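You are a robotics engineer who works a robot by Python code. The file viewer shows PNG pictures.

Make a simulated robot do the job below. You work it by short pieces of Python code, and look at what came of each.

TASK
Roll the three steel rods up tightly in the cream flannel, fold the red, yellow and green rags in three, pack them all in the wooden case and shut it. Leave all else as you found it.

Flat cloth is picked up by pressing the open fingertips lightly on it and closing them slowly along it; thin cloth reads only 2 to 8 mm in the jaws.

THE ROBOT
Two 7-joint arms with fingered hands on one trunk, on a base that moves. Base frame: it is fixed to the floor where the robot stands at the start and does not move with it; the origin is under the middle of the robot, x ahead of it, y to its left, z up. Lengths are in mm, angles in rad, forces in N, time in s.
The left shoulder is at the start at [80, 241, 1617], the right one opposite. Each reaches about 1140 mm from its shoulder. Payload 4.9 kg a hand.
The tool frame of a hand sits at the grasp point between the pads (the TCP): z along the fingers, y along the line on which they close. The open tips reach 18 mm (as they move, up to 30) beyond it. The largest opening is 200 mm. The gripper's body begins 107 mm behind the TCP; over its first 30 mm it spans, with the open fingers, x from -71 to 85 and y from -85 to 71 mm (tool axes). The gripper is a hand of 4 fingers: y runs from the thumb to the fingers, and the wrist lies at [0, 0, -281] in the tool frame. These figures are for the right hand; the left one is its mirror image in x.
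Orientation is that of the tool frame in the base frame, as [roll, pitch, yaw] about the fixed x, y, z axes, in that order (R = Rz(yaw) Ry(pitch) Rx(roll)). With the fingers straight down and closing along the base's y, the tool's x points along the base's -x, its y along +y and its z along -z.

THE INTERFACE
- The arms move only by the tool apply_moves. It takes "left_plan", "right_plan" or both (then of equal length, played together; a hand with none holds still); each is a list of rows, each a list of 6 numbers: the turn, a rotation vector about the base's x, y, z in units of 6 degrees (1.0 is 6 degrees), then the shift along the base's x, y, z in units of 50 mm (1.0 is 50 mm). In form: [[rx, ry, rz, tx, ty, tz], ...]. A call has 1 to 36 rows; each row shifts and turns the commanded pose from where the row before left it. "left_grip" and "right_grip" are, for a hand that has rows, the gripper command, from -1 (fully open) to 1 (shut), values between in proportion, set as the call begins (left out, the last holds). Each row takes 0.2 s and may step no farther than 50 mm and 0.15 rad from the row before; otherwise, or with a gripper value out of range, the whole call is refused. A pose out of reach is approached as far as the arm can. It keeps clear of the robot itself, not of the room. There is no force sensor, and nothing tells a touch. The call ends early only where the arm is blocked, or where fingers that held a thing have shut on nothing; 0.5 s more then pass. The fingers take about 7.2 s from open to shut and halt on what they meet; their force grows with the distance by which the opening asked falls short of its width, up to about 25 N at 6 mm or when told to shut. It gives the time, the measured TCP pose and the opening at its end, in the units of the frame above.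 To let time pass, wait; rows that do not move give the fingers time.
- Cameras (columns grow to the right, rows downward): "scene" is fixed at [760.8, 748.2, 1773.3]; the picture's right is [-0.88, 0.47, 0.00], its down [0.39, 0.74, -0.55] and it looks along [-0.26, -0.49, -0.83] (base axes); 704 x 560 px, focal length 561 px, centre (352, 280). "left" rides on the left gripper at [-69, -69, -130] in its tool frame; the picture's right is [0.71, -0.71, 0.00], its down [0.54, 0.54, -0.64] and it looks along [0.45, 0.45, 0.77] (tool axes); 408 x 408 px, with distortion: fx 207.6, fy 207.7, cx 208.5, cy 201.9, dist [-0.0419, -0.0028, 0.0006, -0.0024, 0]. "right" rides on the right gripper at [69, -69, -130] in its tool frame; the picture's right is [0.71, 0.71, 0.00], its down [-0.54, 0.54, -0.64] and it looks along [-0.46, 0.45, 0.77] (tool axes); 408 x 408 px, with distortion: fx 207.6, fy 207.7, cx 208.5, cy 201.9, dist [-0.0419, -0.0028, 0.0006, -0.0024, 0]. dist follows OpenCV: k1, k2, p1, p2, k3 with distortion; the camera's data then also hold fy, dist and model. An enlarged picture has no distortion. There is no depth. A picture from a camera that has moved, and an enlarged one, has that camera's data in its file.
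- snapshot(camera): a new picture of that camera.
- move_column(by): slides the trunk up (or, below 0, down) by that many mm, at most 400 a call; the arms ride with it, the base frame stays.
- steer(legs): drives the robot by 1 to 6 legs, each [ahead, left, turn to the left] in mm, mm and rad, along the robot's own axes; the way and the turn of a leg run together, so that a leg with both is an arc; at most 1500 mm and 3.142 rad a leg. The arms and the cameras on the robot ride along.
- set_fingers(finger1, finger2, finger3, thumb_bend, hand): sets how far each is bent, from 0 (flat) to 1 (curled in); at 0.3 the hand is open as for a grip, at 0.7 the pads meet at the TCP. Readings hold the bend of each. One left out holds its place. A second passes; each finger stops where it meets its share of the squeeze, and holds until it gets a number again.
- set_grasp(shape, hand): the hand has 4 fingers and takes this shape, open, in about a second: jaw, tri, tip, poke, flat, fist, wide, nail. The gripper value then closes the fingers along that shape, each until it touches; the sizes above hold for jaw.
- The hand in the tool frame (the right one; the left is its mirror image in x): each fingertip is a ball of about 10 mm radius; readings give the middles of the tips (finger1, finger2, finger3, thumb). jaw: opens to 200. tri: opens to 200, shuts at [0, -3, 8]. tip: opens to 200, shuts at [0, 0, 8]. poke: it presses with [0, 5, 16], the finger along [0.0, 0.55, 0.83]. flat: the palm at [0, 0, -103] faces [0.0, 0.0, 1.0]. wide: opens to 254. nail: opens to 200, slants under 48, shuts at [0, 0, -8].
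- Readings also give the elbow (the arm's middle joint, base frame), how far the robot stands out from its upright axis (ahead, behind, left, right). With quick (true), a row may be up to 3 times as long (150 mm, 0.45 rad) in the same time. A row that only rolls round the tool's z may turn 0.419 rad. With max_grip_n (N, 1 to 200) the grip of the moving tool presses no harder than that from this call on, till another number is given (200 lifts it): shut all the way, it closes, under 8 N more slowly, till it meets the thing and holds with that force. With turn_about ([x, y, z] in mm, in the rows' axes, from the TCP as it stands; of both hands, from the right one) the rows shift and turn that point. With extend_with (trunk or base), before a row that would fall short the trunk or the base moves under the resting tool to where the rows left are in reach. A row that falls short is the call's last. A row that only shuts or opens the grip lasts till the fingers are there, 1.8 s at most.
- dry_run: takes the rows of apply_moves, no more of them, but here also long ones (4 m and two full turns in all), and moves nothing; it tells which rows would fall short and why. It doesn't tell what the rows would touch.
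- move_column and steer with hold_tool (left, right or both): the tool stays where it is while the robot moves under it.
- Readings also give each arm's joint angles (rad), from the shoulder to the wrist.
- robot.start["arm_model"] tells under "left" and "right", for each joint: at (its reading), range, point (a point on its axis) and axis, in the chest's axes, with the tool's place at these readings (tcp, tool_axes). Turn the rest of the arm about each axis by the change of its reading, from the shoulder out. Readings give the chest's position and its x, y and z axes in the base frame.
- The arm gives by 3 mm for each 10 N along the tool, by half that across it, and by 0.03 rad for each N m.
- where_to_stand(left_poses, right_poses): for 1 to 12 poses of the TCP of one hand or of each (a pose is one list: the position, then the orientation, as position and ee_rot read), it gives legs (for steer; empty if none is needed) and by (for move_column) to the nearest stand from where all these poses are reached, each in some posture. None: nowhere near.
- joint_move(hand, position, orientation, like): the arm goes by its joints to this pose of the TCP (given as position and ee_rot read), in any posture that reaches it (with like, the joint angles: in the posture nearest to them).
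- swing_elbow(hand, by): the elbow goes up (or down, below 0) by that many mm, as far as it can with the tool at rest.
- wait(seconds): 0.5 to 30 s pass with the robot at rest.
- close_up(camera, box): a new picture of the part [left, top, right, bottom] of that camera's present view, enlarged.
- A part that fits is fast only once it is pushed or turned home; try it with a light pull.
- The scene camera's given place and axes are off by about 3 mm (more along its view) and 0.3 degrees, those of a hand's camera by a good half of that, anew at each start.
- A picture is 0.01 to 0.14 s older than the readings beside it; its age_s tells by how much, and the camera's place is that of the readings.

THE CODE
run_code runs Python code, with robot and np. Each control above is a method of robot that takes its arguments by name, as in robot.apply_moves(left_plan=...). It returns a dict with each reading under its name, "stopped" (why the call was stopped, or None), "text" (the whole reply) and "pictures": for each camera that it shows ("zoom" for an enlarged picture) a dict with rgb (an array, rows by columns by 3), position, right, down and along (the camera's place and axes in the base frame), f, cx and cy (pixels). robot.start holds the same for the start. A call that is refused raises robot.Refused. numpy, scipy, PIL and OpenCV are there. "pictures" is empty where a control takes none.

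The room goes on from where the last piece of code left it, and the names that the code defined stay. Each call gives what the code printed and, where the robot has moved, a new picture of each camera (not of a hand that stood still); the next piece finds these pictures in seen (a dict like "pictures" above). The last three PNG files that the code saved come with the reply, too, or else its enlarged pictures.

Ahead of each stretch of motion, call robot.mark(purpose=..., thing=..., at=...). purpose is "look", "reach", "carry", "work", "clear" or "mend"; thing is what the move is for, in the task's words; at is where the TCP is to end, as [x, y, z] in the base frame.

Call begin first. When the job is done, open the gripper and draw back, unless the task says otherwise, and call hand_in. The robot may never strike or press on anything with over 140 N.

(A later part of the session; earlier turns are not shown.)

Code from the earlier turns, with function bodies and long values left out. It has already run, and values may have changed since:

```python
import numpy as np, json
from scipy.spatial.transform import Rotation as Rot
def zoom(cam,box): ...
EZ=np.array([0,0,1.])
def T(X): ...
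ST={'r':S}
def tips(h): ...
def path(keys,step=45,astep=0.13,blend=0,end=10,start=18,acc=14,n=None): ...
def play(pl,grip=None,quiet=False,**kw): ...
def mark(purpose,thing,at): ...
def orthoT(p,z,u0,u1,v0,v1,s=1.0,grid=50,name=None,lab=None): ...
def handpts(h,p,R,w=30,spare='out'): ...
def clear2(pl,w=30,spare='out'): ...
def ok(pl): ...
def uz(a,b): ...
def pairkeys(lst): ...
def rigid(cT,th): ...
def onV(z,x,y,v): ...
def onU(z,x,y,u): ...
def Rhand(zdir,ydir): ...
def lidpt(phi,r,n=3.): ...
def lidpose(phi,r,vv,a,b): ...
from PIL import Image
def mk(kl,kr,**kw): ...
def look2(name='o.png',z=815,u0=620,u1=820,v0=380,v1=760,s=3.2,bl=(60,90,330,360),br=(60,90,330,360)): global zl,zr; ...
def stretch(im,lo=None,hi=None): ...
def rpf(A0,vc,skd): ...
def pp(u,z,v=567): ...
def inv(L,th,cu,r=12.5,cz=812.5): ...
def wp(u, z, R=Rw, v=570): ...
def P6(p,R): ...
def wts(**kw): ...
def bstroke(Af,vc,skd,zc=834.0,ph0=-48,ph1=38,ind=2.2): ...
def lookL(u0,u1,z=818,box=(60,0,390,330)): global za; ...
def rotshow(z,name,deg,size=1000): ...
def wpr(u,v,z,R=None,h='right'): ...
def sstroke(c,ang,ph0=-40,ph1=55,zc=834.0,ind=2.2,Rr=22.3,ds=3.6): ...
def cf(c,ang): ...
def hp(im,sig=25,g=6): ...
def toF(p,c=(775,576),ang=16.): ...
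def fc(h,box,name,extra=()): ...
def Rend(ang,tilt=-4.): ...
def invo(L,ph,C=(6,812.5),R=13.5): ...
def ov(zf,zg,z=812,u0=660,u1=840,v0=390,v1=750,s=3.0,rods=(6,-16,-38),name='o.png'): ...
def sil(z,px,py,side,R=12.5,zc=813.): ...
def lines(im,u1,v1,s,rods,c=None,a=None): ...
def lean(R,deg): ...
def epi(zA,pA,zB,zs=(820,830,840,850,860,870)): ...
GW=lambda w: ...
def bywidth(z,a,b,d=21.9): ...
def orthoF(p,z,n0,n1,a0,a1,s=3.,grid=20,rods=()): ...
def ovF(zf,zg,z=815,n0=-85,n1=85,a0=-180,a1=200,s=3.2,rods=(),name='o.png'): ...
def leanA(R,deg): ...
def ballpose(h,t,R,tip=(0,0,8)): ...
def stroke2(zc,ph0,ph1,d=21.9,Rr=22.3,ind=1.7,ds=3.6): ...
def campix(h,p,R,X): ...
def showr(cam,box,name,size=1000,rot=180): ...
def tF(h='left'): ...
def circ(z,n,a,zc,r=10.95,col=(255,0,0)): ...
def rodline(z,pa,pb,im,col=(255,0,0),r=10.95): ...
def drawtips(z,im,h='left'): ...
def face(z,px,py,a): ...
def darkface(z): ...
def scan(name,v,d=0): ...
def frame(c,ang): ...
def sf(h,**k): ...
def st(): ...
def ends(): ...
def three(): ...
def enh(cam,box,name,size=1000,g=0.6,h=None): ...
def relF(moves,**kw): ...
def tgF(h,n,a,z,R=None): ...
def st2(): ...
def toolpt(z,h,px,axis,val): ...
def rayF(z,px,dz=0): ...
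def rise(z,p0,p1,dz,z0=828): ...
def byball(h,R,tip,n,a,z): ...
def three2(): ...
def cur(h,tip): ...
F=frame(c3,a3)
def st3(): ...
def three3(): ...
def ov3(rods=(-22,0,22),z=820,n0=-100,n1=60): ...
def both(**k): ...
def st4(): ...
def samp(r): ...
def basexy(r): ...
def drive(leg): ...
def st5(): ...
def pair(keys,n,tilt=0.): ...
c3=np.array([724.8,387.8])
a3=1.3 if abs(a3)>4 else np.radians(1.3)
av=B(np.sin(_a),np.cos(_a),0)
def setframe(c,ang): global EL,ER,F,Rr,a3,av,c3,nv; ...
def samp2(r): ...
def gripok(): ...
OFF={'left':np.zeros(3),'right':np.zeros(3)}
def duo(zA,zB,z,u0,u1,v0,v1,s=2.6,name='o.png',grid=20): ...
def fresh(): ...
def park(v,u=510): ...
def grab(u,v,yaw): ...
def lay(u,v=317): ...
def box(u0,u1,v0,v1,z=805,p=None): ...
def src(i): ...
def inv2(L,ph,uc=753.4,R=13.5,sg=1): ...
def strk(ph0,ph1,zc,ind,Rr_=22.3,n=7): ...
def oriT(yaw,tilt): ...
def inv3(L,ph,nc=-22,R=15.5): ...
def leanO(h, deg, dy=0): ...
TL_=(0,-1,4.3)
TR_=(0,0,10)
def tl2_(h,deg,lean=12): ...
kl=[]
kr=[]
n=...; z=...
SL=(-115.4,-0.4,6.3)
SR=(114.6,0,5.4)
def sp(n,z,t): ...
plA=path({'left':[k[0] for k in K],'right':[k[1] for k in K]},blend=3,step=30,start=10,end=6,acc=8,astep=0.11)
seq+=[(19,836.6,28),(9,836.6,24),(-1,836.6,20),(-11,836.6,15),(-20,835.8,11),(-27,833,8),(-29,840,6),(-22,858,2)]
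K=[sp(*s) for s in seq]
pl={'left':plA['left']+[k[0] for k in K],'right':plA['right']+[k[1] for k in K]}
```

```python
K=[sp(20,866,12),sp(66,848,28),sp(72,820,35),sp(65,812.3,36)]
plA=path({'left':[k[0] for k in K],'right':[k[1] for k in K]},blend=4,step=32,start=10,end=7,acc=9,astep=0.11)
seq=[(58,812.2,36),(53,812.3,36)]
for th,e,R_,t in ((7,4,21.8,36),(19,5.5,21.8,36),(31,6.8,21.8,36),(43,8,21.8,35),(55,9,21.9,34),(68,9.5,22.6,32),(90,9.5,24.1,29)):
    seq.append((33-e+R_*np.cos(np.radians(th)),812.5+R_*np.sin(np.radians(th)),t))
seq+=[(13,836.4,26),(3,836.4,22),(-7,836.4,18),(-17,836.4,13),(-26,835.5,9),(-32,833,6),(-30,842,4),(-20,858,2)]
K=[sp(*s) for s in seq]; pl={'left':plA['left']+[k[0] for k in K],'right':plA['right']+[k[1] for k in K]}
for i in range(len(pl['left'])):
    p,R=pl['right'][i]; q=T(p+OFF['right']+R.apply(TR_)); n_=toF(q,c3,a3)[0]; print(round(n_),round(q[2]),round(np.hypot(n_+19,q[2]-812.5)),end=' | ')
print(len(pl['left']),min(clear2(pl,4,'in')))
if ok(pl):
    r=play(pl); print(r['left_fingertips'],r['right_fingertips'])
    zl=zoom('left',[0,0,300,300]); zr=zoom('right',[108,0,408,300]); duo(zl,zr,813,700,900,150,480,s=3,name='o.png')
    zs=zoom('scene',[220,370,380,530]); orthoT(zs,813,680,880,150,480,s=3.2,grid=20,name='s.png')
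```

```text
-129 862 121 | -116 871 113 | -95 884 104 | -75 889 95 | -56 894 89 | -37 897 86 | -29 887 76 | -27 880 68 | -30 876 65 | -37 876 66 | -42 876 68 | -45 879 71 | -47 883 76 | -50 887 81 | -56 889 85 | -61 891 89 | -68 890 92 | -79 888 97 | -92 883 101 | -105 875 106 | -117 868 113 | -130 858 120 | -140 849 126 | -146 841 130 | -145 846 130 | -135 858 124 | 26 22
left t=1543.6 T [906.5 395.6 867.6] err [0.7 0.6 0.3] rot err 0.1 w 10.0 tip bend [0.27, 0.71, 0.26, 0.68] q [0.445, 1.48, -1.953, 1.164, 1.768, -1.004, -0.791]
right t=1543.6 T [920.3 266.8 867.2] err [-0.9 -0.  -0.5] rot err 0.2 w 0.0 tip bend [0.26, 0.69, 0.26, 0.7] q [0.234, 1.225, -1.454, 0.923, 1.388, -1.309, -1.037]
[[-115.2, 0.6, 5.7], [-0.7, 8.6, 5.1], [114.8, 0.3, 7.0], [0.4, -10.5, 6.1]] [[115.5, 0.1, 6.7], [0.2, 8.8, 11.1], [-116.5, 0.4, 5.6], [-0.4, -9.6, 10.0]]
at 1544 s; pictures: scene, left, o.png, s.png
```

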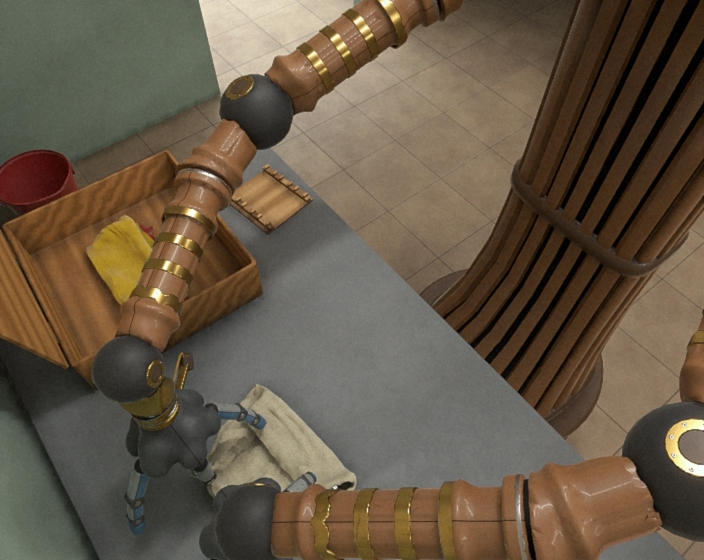

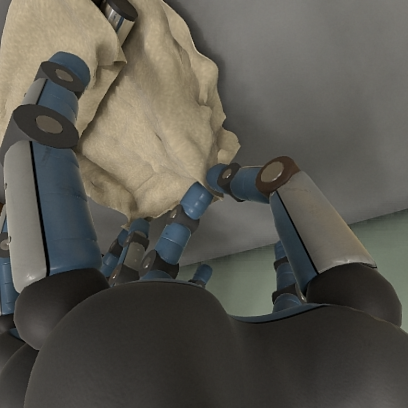

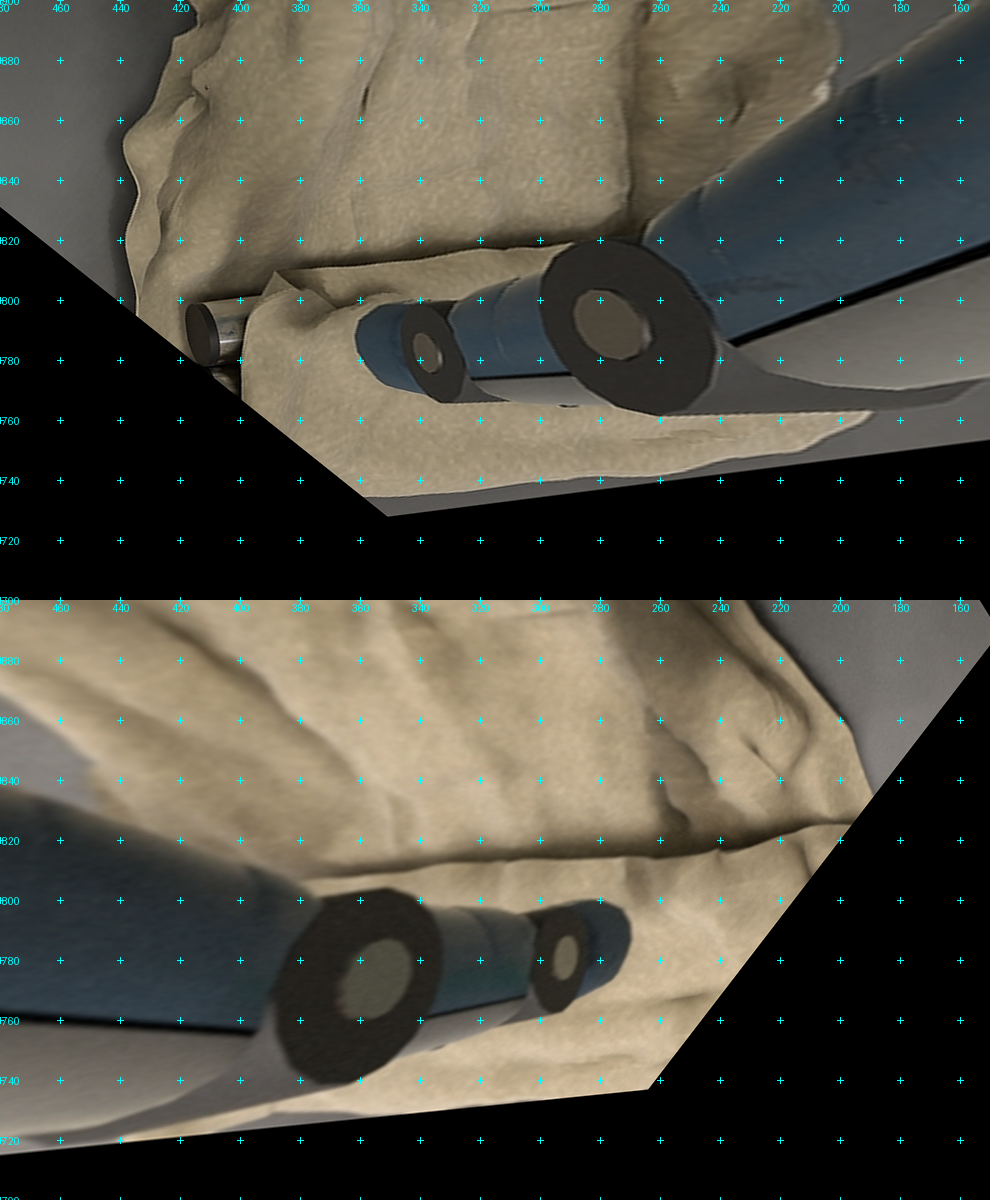

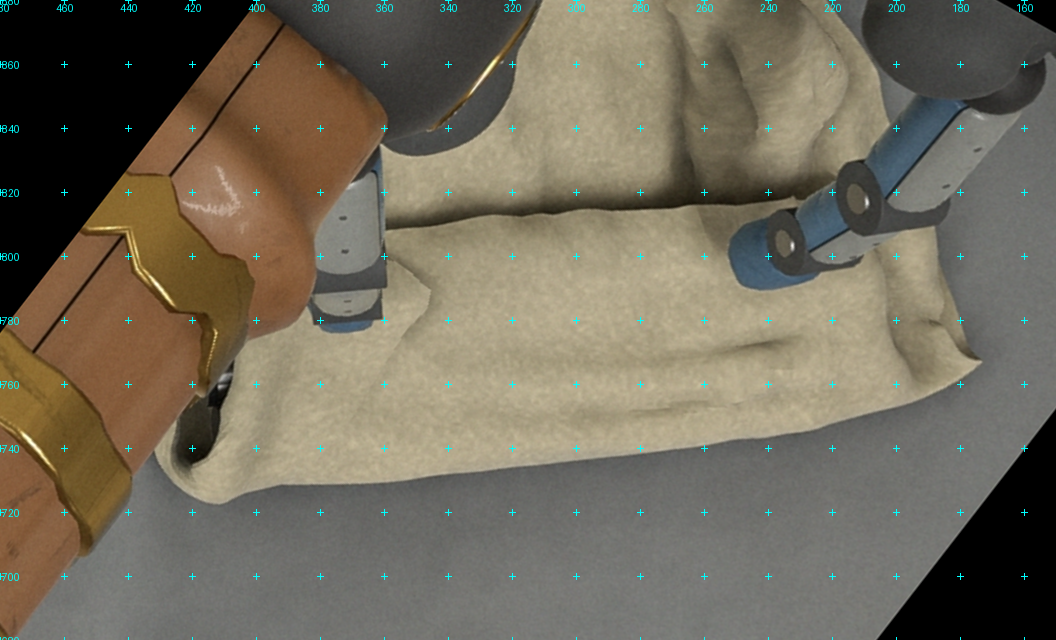

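```python
kl=[];kr=[]
for ph,L,t in ((42,128,1),(62,125,0),(84,122.5,0),(106,121,0),(128,120,0),(148,120,1),(164,120,3),(174,121,5)):
    n,z=inv3(L,ph,nc=-17); kl.append(ballpose('left',F(n,63,z),tl2_('left',t),TL_)); kr.append(ballpose('right',F(n,-64,z),tl2_('right',t*0.7),TR_))
print(round(n),round(z))
pl=path({'left':kl,'right':kr},blend=4,step=20,start=8,end=5,acc=5)
mark('work','cream flannel',F(n,-64,z+10))
if ok(pl):
    r=play(pl); print(tips('left').round(1),tips('right').round(1))
    zl=zoom('left',[40,60,340,360]); zr=zoom('right',[70,60,370,360]); duo(zl,zr,813,680,860,150,480,s=3,name='o.png')
    zs=zoom('scene',[220,370,380,530]); orthoT(zs,813,680,860,150,480,s=3.2,grid=20,name='s.png')
```

```text
55 836
left t=1547.6 T [717.6 371.4 840.2] err [ 0.7 -0.1  1.1] rot err 0.2 w 10.0 tip bend [0.27, 0.71, 0.26, 0.68] q [0.607, 1.592, -2.145, 1.836, 1.358, -0.789, -0.157]
right t=1547.6 T [732.5 243.4 845.4] err [-0.4  0.  -0.4] rot err 0.3 w 0.0 tip bend [0.26, 0.68, 0.26, 0.7] q [0.63, 1.119, -1.67, 1.698, 1.18, -1.33, -0.606]
[[604.3 356.3 825. ]
 [718.3 361.9 837. ]
 [832.  383.1 843.2]
 [717.7 380.5 832.1]] [[618.2 231.3 832.4]
 [731.5 254.3 836.4]
 [848.1 258.7 846.5]
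 [733.7 236.1 832.6]]
at 1548 s; pictures: scene, right, left, o.png, s.png
```

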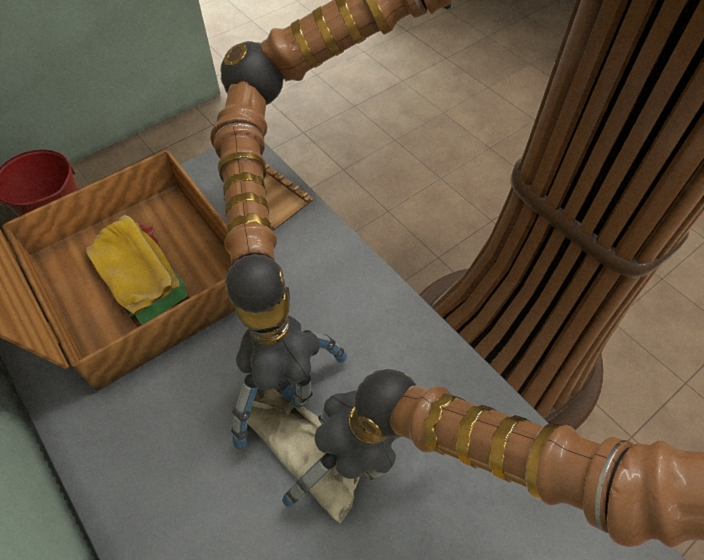

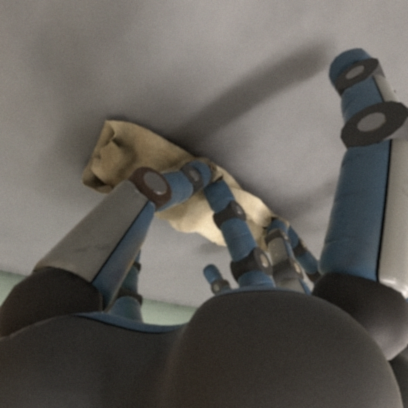

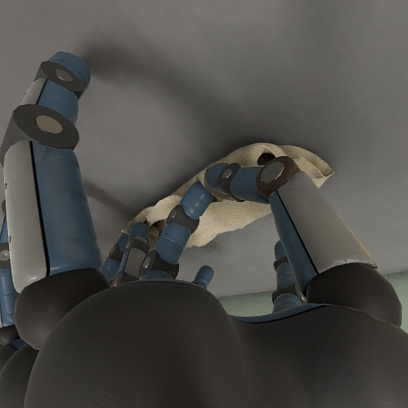

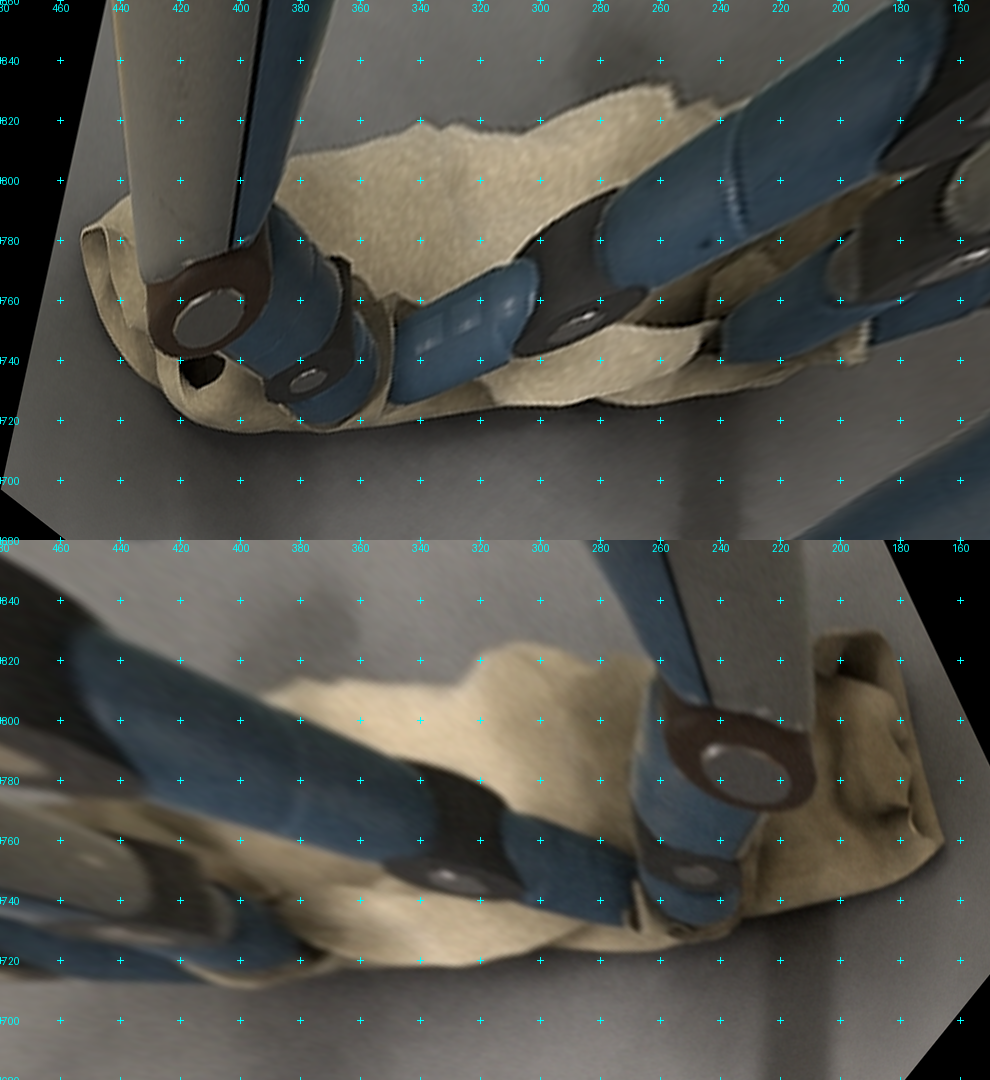

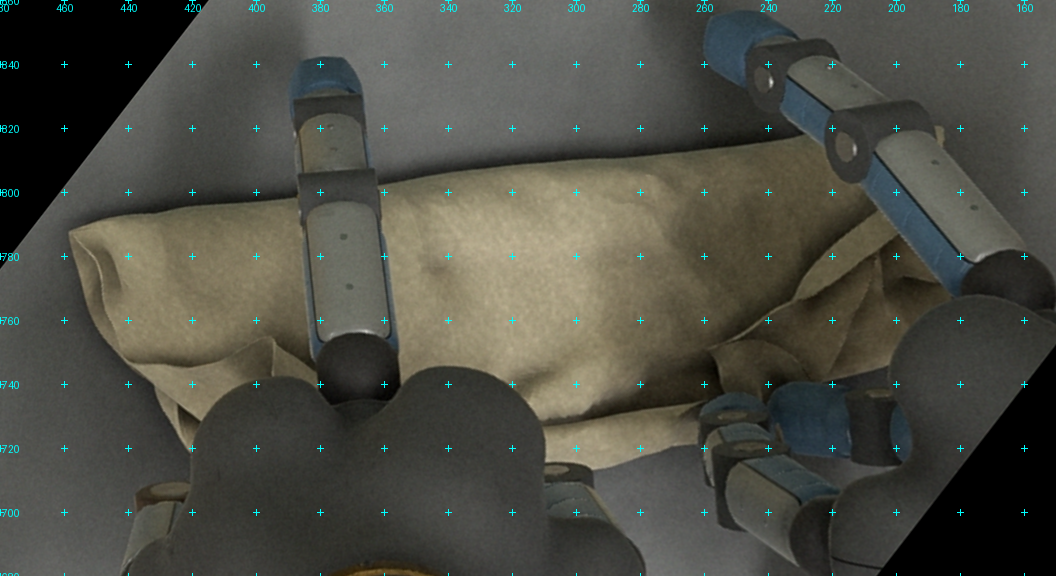

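```python
def byp(n,z,t): return ballpose('left',F(n,63,z),tl2_('left',t),TL_),ballpose('right',F(n,-64,z),tl2_('right',t),TR_)
K=[byp(*inv3(119,150,nc=-15),3),byp(*inv3(119,122,nc=-15),8),byp(*inv3(112,98,nc=-15),20),sp(70,820,35),sp(61,812.3,36)]
plA=path({'left':[k[0] for k in K],'right':[k[1] for k in K]},blend=4,step=32,start=10,end=7,acc=9,astep=0.11)
N0=29.5; seq=[(N0+25,812.2,36),(N0+20,812.3,36)]
for th,e,R_,t in ((7,4,21.8,36),(19,5.5,21.8,36),(31,6.8,21.8,36),(43,8,21.8,35),(55,9,21.9,34),(68,9.5,22.6,32),(90,9.5,24.1,29)):
    seq.append((N0-e+R_*np.cos(np.radians(th)),812.5+R_*np.sin(np.radians(th)),t))
seq+=[(N0-20,836.4,26),(N0-30,836.4,22),(N0-40,836.4,18),(N0-50,836.4,13),(N0-58,835.8,9),(N0-56,845,7),(N0-42,858,6)]
K=[sp(*s) for s in seq]; pl={'left':plA['left']+[k[0] for k in K],'right':plA['right']+[k[1] for k in K]}
for i in range(len(pl['left'])):
    p,R=pl['right'][i]; q=T(p+OFF['right']+R.apply(TR_)); n_=toF(q,c3,a3)[0]; s_=T(p+OFF['right']+R.apply(SR)); print(round(n_),round(q[2]),round(np.hypot(n_+19,q[2]-812.5)),'s',round(toF(s_,c3,a3)[0]),round(s_[2]),end=' | ')
print(len(pl['left']),min(clear2(pl,4,'in')))
mark('mend','cream flannel',F(-127,-64,880))
if ok(pl):
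    r=play(pl); print(r['left_fingertips'],r['right_fingertips'])
    zl=zoom('left',[0,0,300,300]); zr=zoom('right',[108,0,408,300]); duo(zl,zr,813,700,900,150,480,s=3,name='o.png')
    zs=zoom('scene',[220,370,380,530]); orthoT(zs,813,680,880,150,480,s=3.2,grid=20,name='s.png')
```

```text
52 844 78 s 167 842 | 46 861 81 s 161 860 | 30 881 84 s 144 874 | 10 895 87 s 124 878 | -8 898 86 s 104 870 | -20 897 84 s 88 858 | -23 890 77 s 80 840 | -25 885 72 s 74 826 | -30 880 68 s 67 817 | -34 876 65 s 61 812 | -41 876 67 s 54 812 | -46 876 69 s 50 812 | -48 879 73 s 47 815 | -51 883 78 s 45 820 | -54 887 83 s 41 824 | -59 889 87 s 37 827 | -64 891 91 s 33 830 | -71 890 94 s 28 833 | -82 888 99 s 20 837 | -96 883 104 s 10 836 | -108 875 109 s 0 836 | -121 868 116 s -10 836 | -133 858 123 s -20 836 | -142 849 129 s -28 836 | -141 855 129 s -26 845 | -127 866 120 s -12 858 | 26 22
left t=1553.6 T [898.5 394.2 875.6] err [1.  0.2 0.3] rot err 0.1 w 6.0 tip bend [0.26, 0.71, 0.26, 0.69] q [0.463, 1.571, -2.061, 1.293, 1.772, -0.867, -0.7]
right t=1553.6 T [913.2 265.8 874.8] err [ 0.2  0.  -0.8] rot err 0.5 w 0.0 tip bend [0.26, 0.68, 0.26, 0.7] q [0.312, 1.23, -1.504, 1.086, 1.335, -1.26, -0.946]
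[[-115.2, 0.6, 5.7], [-0.4, 8.4, 6.7], [114.8, 0.3, 7.0], [0.2, -10.2, 6.6]] [[116.0, -0.6, 6.3], [0.2, 8.8, 11.1], [-116.5, 0.4, 5.6], [0.4, -9.9, 11.0]]
at 1554 s; pictures: scene, right, left, o.png, s.png
```

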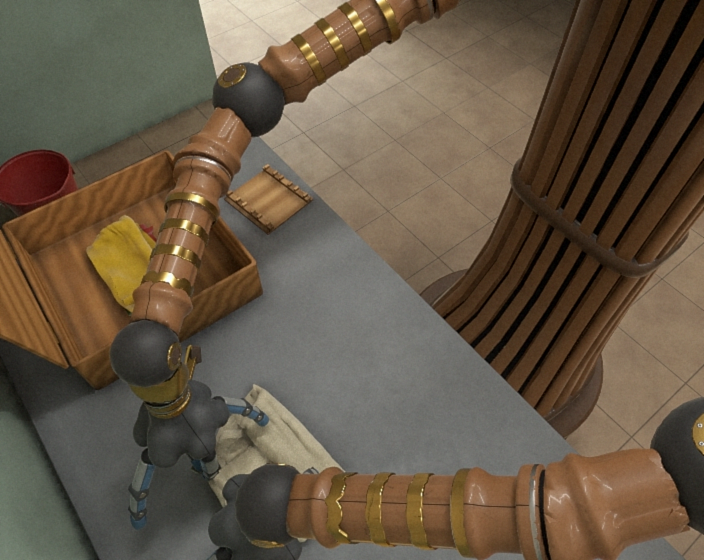

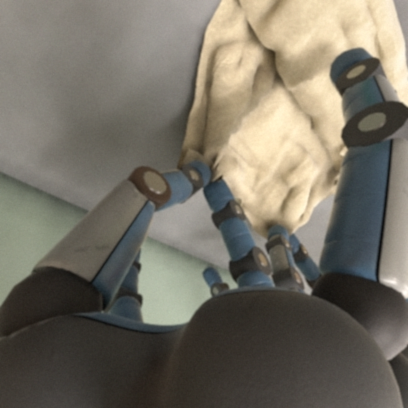

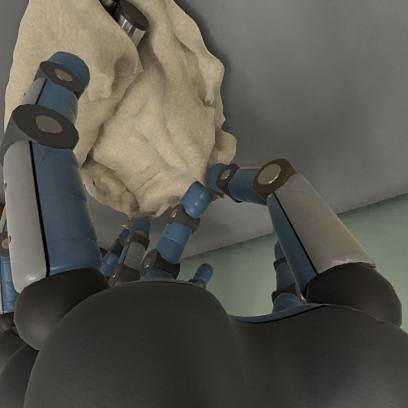

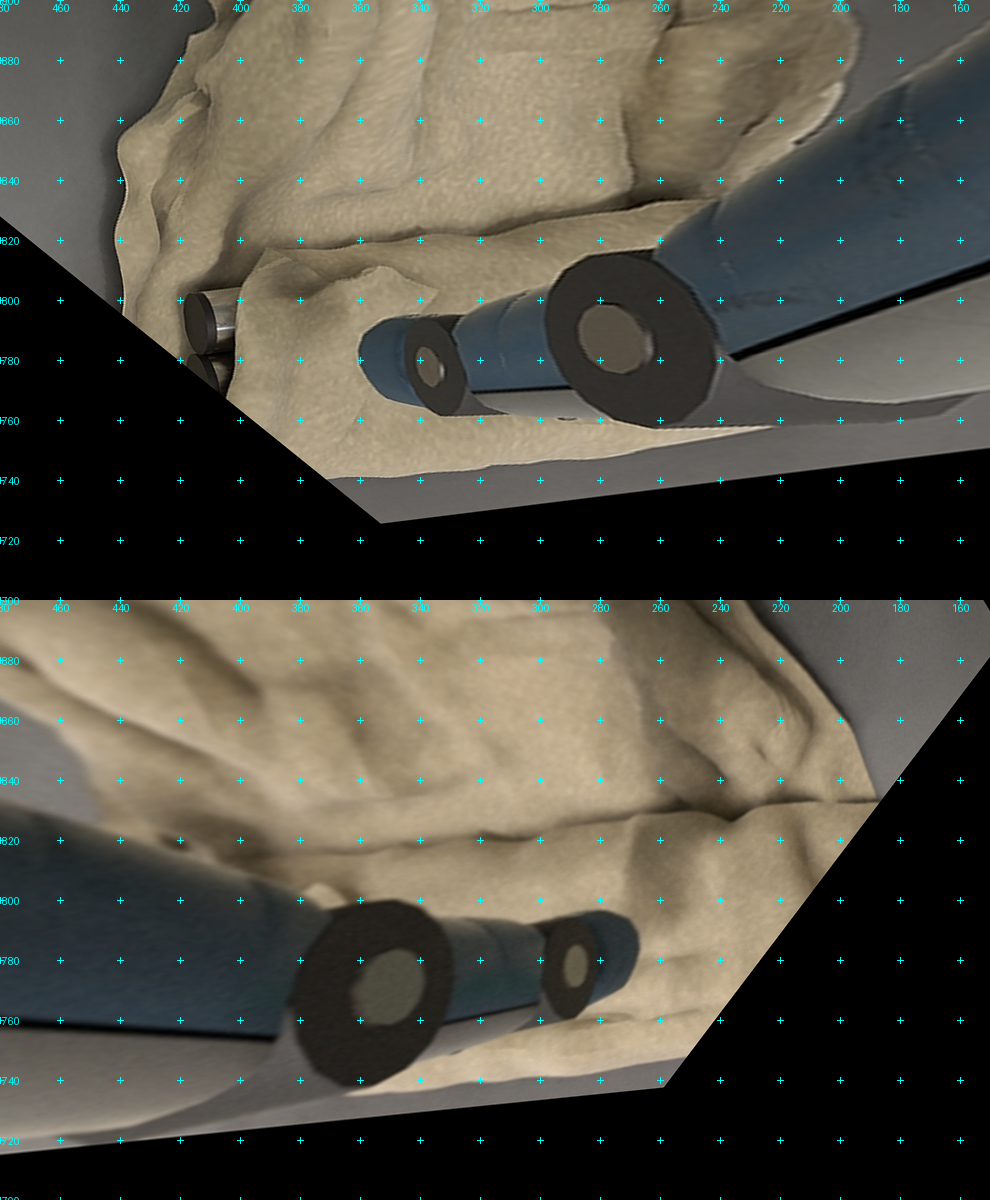

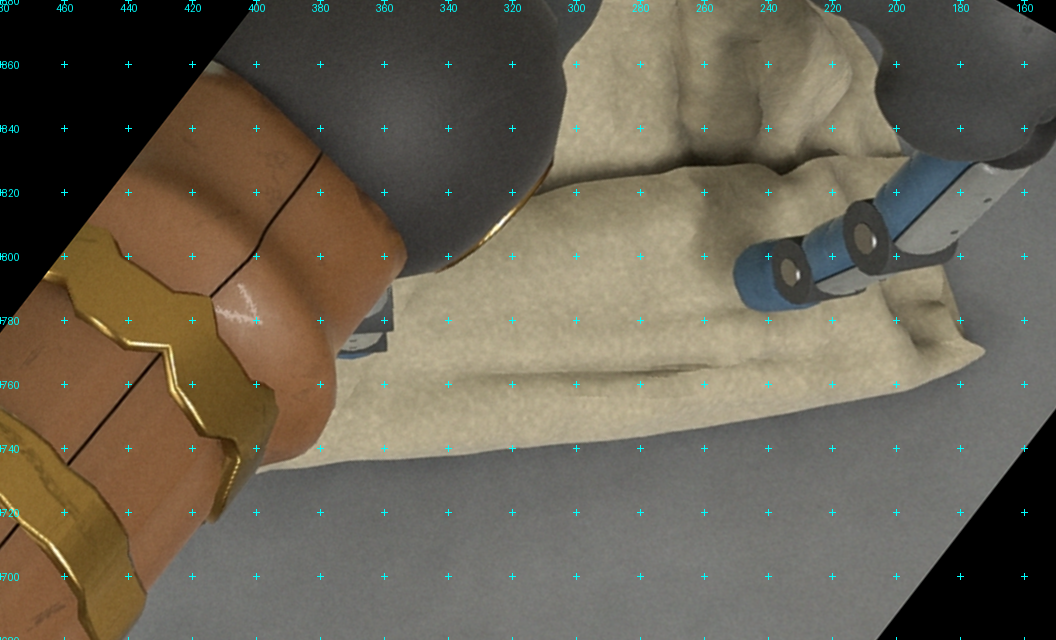

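```python
from scipy.optimize import brentq
N0=23.5
def flapL(n_p,z_p,nf,R=15.5):
    dx,dz=nf-n_p,z_p-812.5; d=np.hypot(dx,dz); ph=np.arctan2(dz,dx)+np.arcsin(R/d); return np.sqrt(d*d-R*R)+R*ph,np.degrees(ph)
def tau(ns,zs,e,slack=1):
    def f(t):
        L,ph=flapL(ns-115.3*np.cos(np.radians(t)),zs+115.3*np.sin(np.radians(t)),N0-44-e); return L-(np.interp(ph,[25,60,90,120],[129,122,118,116])-e-slack)
    return brentq(f,2,65)
seq=[]
for th,e in zip(np.linspace(0,80,9),np.linspace(1,25,9)):
    R_=21.8-0.5*(th>45); ns,zs_=N0-e+R_*np.cos(np.radians(th)),812.4+R_*np.sin(np.radians(th)); seq.append((ns,zs_,tau(ns,zs_,e)))
print(np.round(seq,1).tolist())
K=[sp(22,864,20),sp(52,845,36),sp(58,820,47),sp(50,812.4,seq[0][2])]
plA=path({'left':[k[0] for k in K],'right':[k[1] for k in K]},blend=3,step=30,start=10,end=6,acc=8,astep=0.11)
e=seq[-1]; K=[sp(*s) for s in seq+[(e[0]+1,e[1]+6,e[2]-2),(e[0]+10,e[1]+20,e[2]-5)]]; pl={'left':plA['left']+[k[0] for k in K],'right':plA['right']+[k[1] for k in K]}
for i in range(len(pl['left'])):
    p,R=pl['right'][i]; q=T(p+OFF['right']+R.apply(TR_)); n_=toF(q,c3,a3)[0]; s_=T(p+OFF['right']+R.apply(SR)); P_,r_=handpts('right',p+OFF['right'],R,4,'in')
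    print(round(n_),round(q[2]),np.round(flapL(n_,q[2],-20.5)).tolist(),'s',round(toF(s_,c3,a3)[0]),round(s_[2]),'low',round((P_[:,2]-r_).min()),end=' | ')
print(len(pl['left']),min(clear2(pl,4,'in')),ok(pl))
```

```text
[[44.3, 812.4, 51.9], [41.0, 816.2, 47.3], [37.0, 819.9, 43.0], [32.4, 823.3, 38.7], [27.2, 826.4, 34.5], [21.2, 828.7, 30.5], [15.2, 830.8, 26.4], [8.8, 832.4, 22.3], [2.2, 833.4, 18.5]]
-122 870 [125.0, 37.0] s -8 859 low 847 | -112 878 [123.0, 43.0] s 1 860 low 848 | -98 890 [123.0, 53.0] s 13 862 low 850 | -83 900 [123.0, 63.0] s 26 862 low 850 | -67 903 [120.0, 71.0] s 37 855 low 843 | -52 907 [120.0, 80.0] s 47 848 low 836 | -39 907 [119.0, 88.0] s 54 839 low 827 | -29 903 [115.0, 95.0] s 57 826 low 814 | -24 901 [113.0, 98.0] s 56 818 low 805 | -24 900 [113.0, 98.0] s 52 814 low 801 | -24 900 [112.0, 98.0] s 50 812 low 800 | -30 900 [112.0, 94.0] s 44 812 low 800 | -40 897 [109.0, 87.0] s 41 816 low 803 | -50 895 [108.0, 80.0] s 37 820 low 807 | -60 891 [107.0, 74.0] s 32 823 low 811 | -70 888 [107.0, 67.0] s 27 826 low 814 | -80 883 [107.0, 60.0] s 21 829 low 816 | -90 878 [108.0, 53.0] s 15 831 low 819 | -99 872 [110.0, 46.0] s 9 832 low 820 | -108 865 [112.0, 40.0] s 2 833 low 821 | -108 868 [113.0, 41.0] s 3 839 low 827 | -100 876 [113.0, 47.0] s 12 853 low 841 | 22 22 True
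at 1554 s; pictures: scene
```

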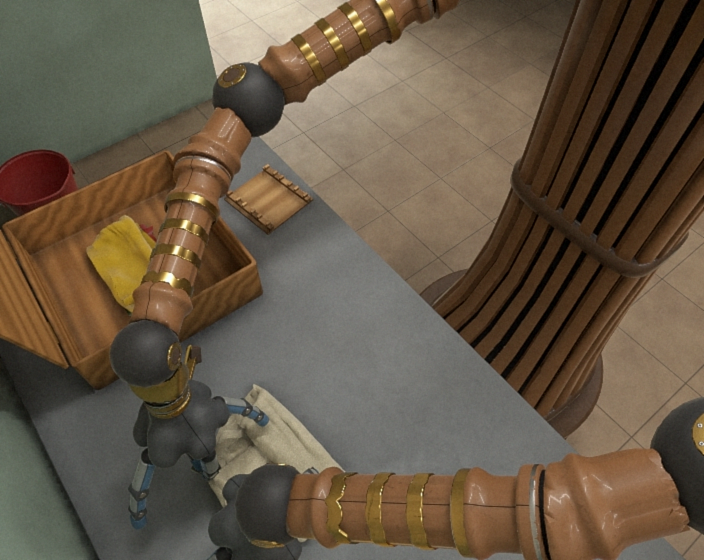

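```python
for h in pl:
    for i in (9,10,11): pl[h][i]=(pl[h][i][0]+EZ*0.8,pl[h][i][1])
mark('work','cream flannel with the three steel rods',F(-100,-64,886))
r=play(pl); print(r['left_fingertips'],r['right_fingertips'])
zl=zoom('left',[0,0,300,300]); zr=zoom('right',[108,0,408,300]); duo(zl,zr,813,720,920,150,480,s=3,name='o.png')
zs=zoom('scene',[200,380,360,540]); orthoT(zs,813,700,900,150,480,s=3.2,grid=20,name='s.png')
enh('left',[30,20,290,280],'l.png',size=900,g=0.8)
```

```text
left t=1558.6 T [871.2 390.7 886.1] err [1.6 0.1 0.7] rot err 0.2 w 6.0 tip bend [0.26, 0.71, 0.26, 0.69] q [0.511, 1.663, -2.138, 1.538, 1.536, -0.716, -0.408]
right t=1558.6 T [885.1 262.  885.5] err [-0.1 -0.5 -0.1] rot err 0.4 w 0.0 tip bend [0.26, 0.67, 0.26, 0.7] q [0.454, 1.244, -1.604, 1.379, 1.215, -1.162, -0.761]
[[-115.2, 0.6, 5.7], [-0.4, 8.4, 6.7], [114.8, 0.3, 7.0], [0.2, -10.2, 6.6]] [[116.0, -0.6, 6.3], [0.0, 7.3, 12.2], [-116.5, 0.4, 5.6], [0.1, -11.8, 11.0]]
at 1559 s; pictures: scene, right, left, o.png, s.png, l.png
```

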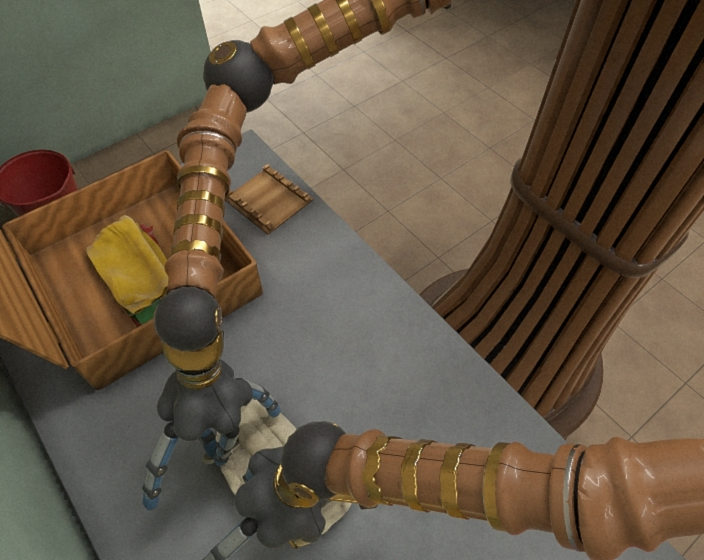

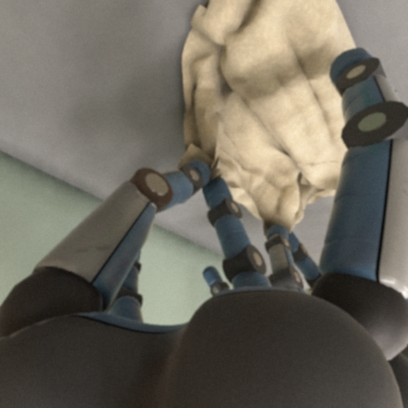

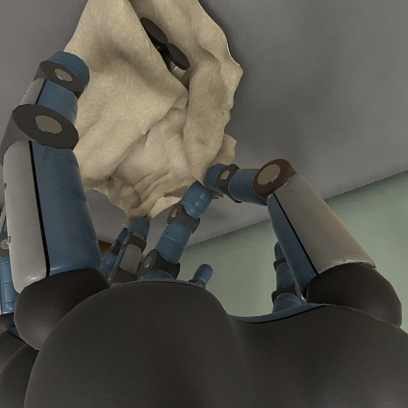

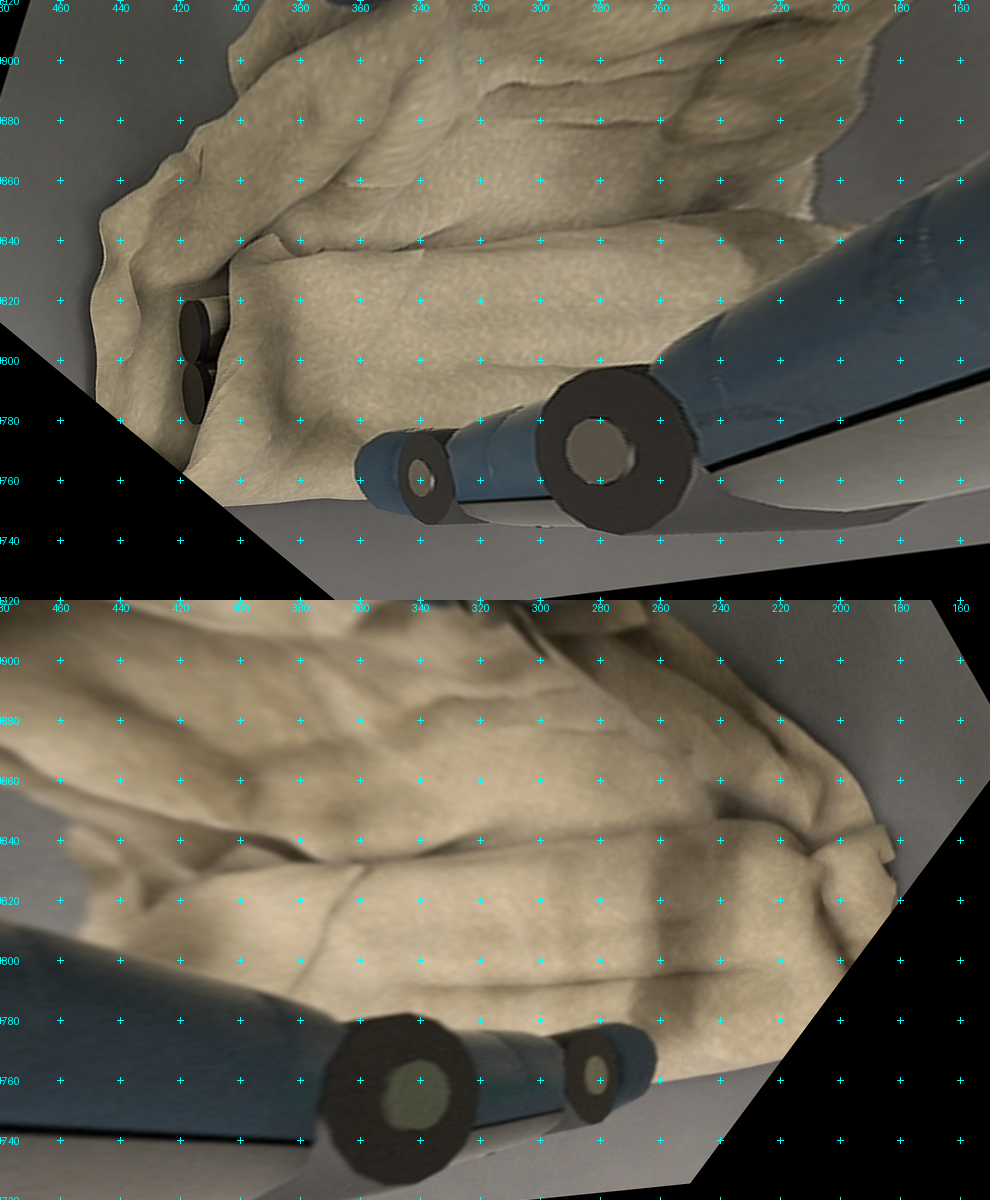

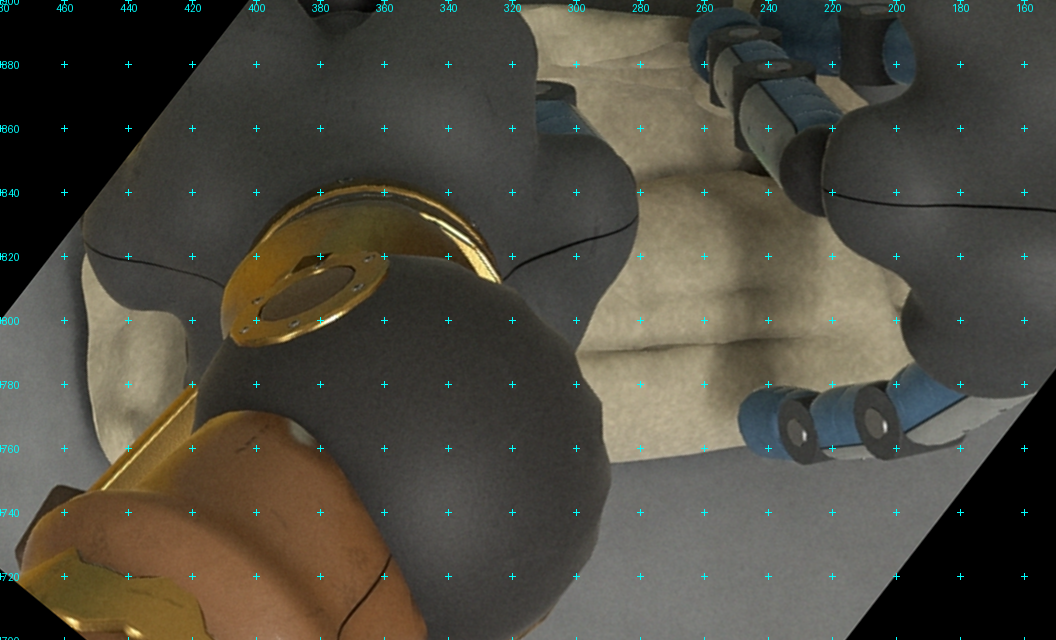

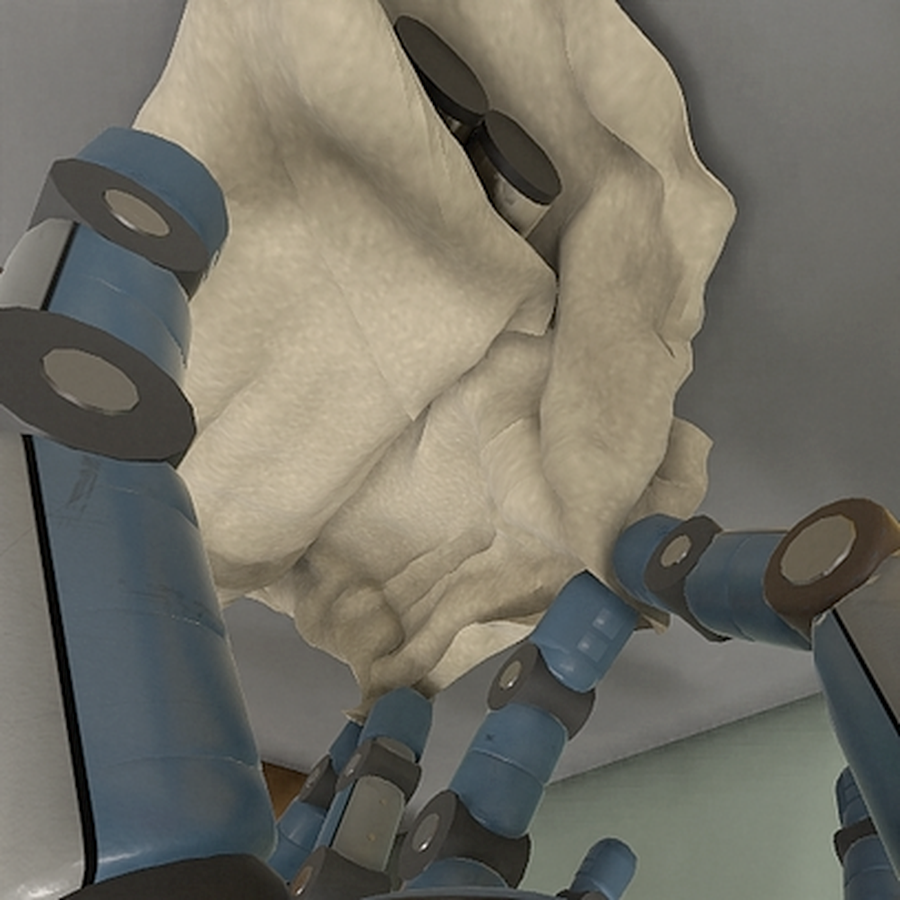

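```python
K=[byp(*inv3(116,60,nc=-37),9),byp(*inv3(120,80,nc=-30),5),byp(*inv3(130,92,nc=-20),2),byp(*inv3(139,97,nc=-10),0)]
pl=path({'left':[k[0] for k in K],'right':[k[1] for k in K]},blend=3,step=11,start=6,end=4,acc=3)
print(len(pl['left']),inv3(139,97,nc=-10))
mark('mend','cream flannel',F(-12,-64,936))
if ok(pl):
    r=play(pl); print(r['left_fingertips'],r['right_fingertips'])
    zl=zoom('left',[60,0,360,300]); zr=zoom('right',[48,0,348,300]); duo(zl,zr,813,690,860,150,480,s=3.2,name='o.png')
    enh('left',[90,20,330,260],'l.png',size=900,g=0.8)
```

```text
12 (np.float64(-11.64260314116902), np.float64(926.3074612205791))
left t=1561.5 T [785.4 379.  930. ] err [ 2.  -0.3  0.2] rot err 0.3 w 6.0 tip bend [0.26, 0.71, 0.26, 0.69] q [0.567, 1.717, -2.059, 1.655, 1.798, -0.888, -0.489]
right t=1561.5 T [800.  251.  936.3] err [ 0.5 -0.3 -0.2] rot err 0.3 w 0.0 tip bend [0.26, 0.67, 0.26, 0.7] q [0.501, 1.299, -1.574, 1.51, 1.428, -1.391, -0.695]
[[-115.2, 0.6, 5.7], [-0.4, 8.4, 6.7], [114.8, 0.3, 7.0], [0.2, -10.2, 6.6]] [[115.1, -0.9, 6.0], [-0.2, 6.7, 12.7], [-116.5, 0.4, 5.6], [-0.1, -11.1, 12.2]]
at 1562 s; pictures: scene, right, left, o.png, l.png
```

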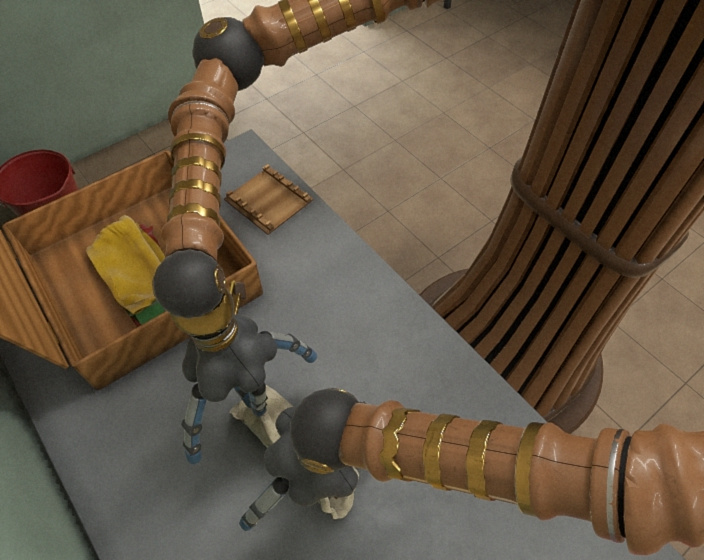

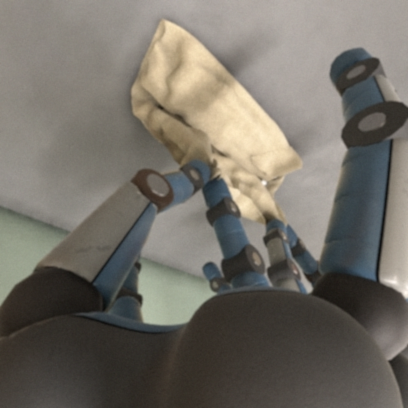

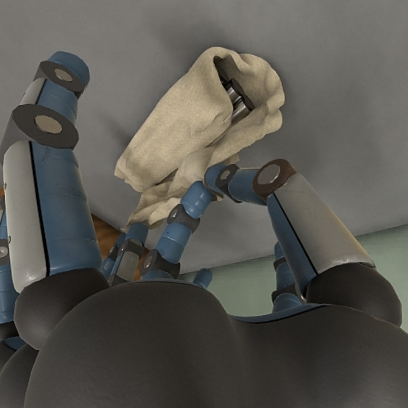

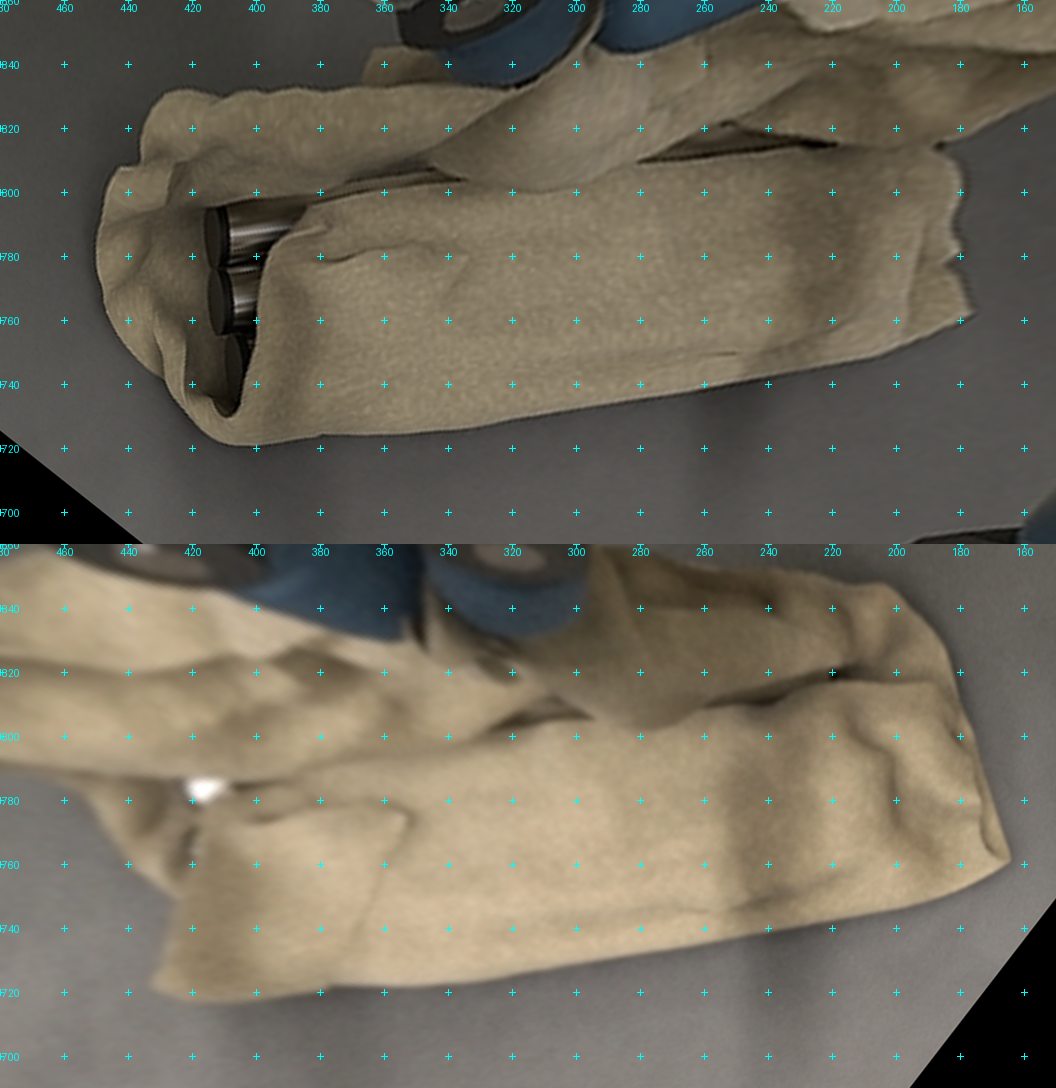

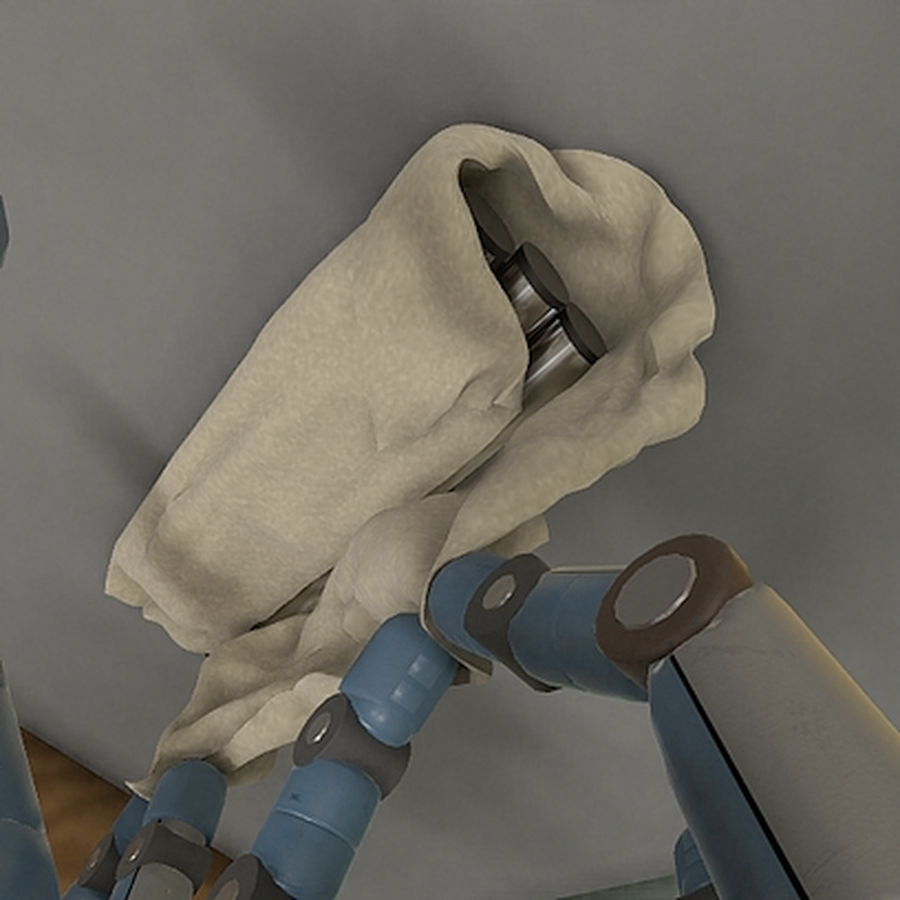

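```python
print(ST['r']['t'],tips('right')[[1,3]].round(1))
K=[byp(-8,930,0),byp(-5,934,0)]
pl0=path({'left':[k[0] for k in K],'right':[k[1] for k in K]},step=4,start=3,end=3,acc=2)
r=play(pl0,quiet=True)
zl=zoom('left',[60,0,360,300]); zr=zoom('right',[48,0,348,300]); duo(zl,zr,813,690,860,150,480,s=3.2,name='o.png')
print(r['t'],r['left_fingertips'],r['right_fingertips'])
```

```text
1561.5 [[799.1 260.1 925.2]
 [801.1 242.7 922.1]]
1562.7 [[-115.2, 0.6, 5.7], [-0.4, 8.4, 6.7], [114.8, 0.3, 7.0], [0.2, -10.2, 6.6]] [[115.1, -0.9, 6.0], [-0.2, 6.7, 12.7], [-116.5, 0.4, 5.6], [-0.1, -11.1, 12.2]]
at 1563 s; pictures: scene, right, left, o.png
```

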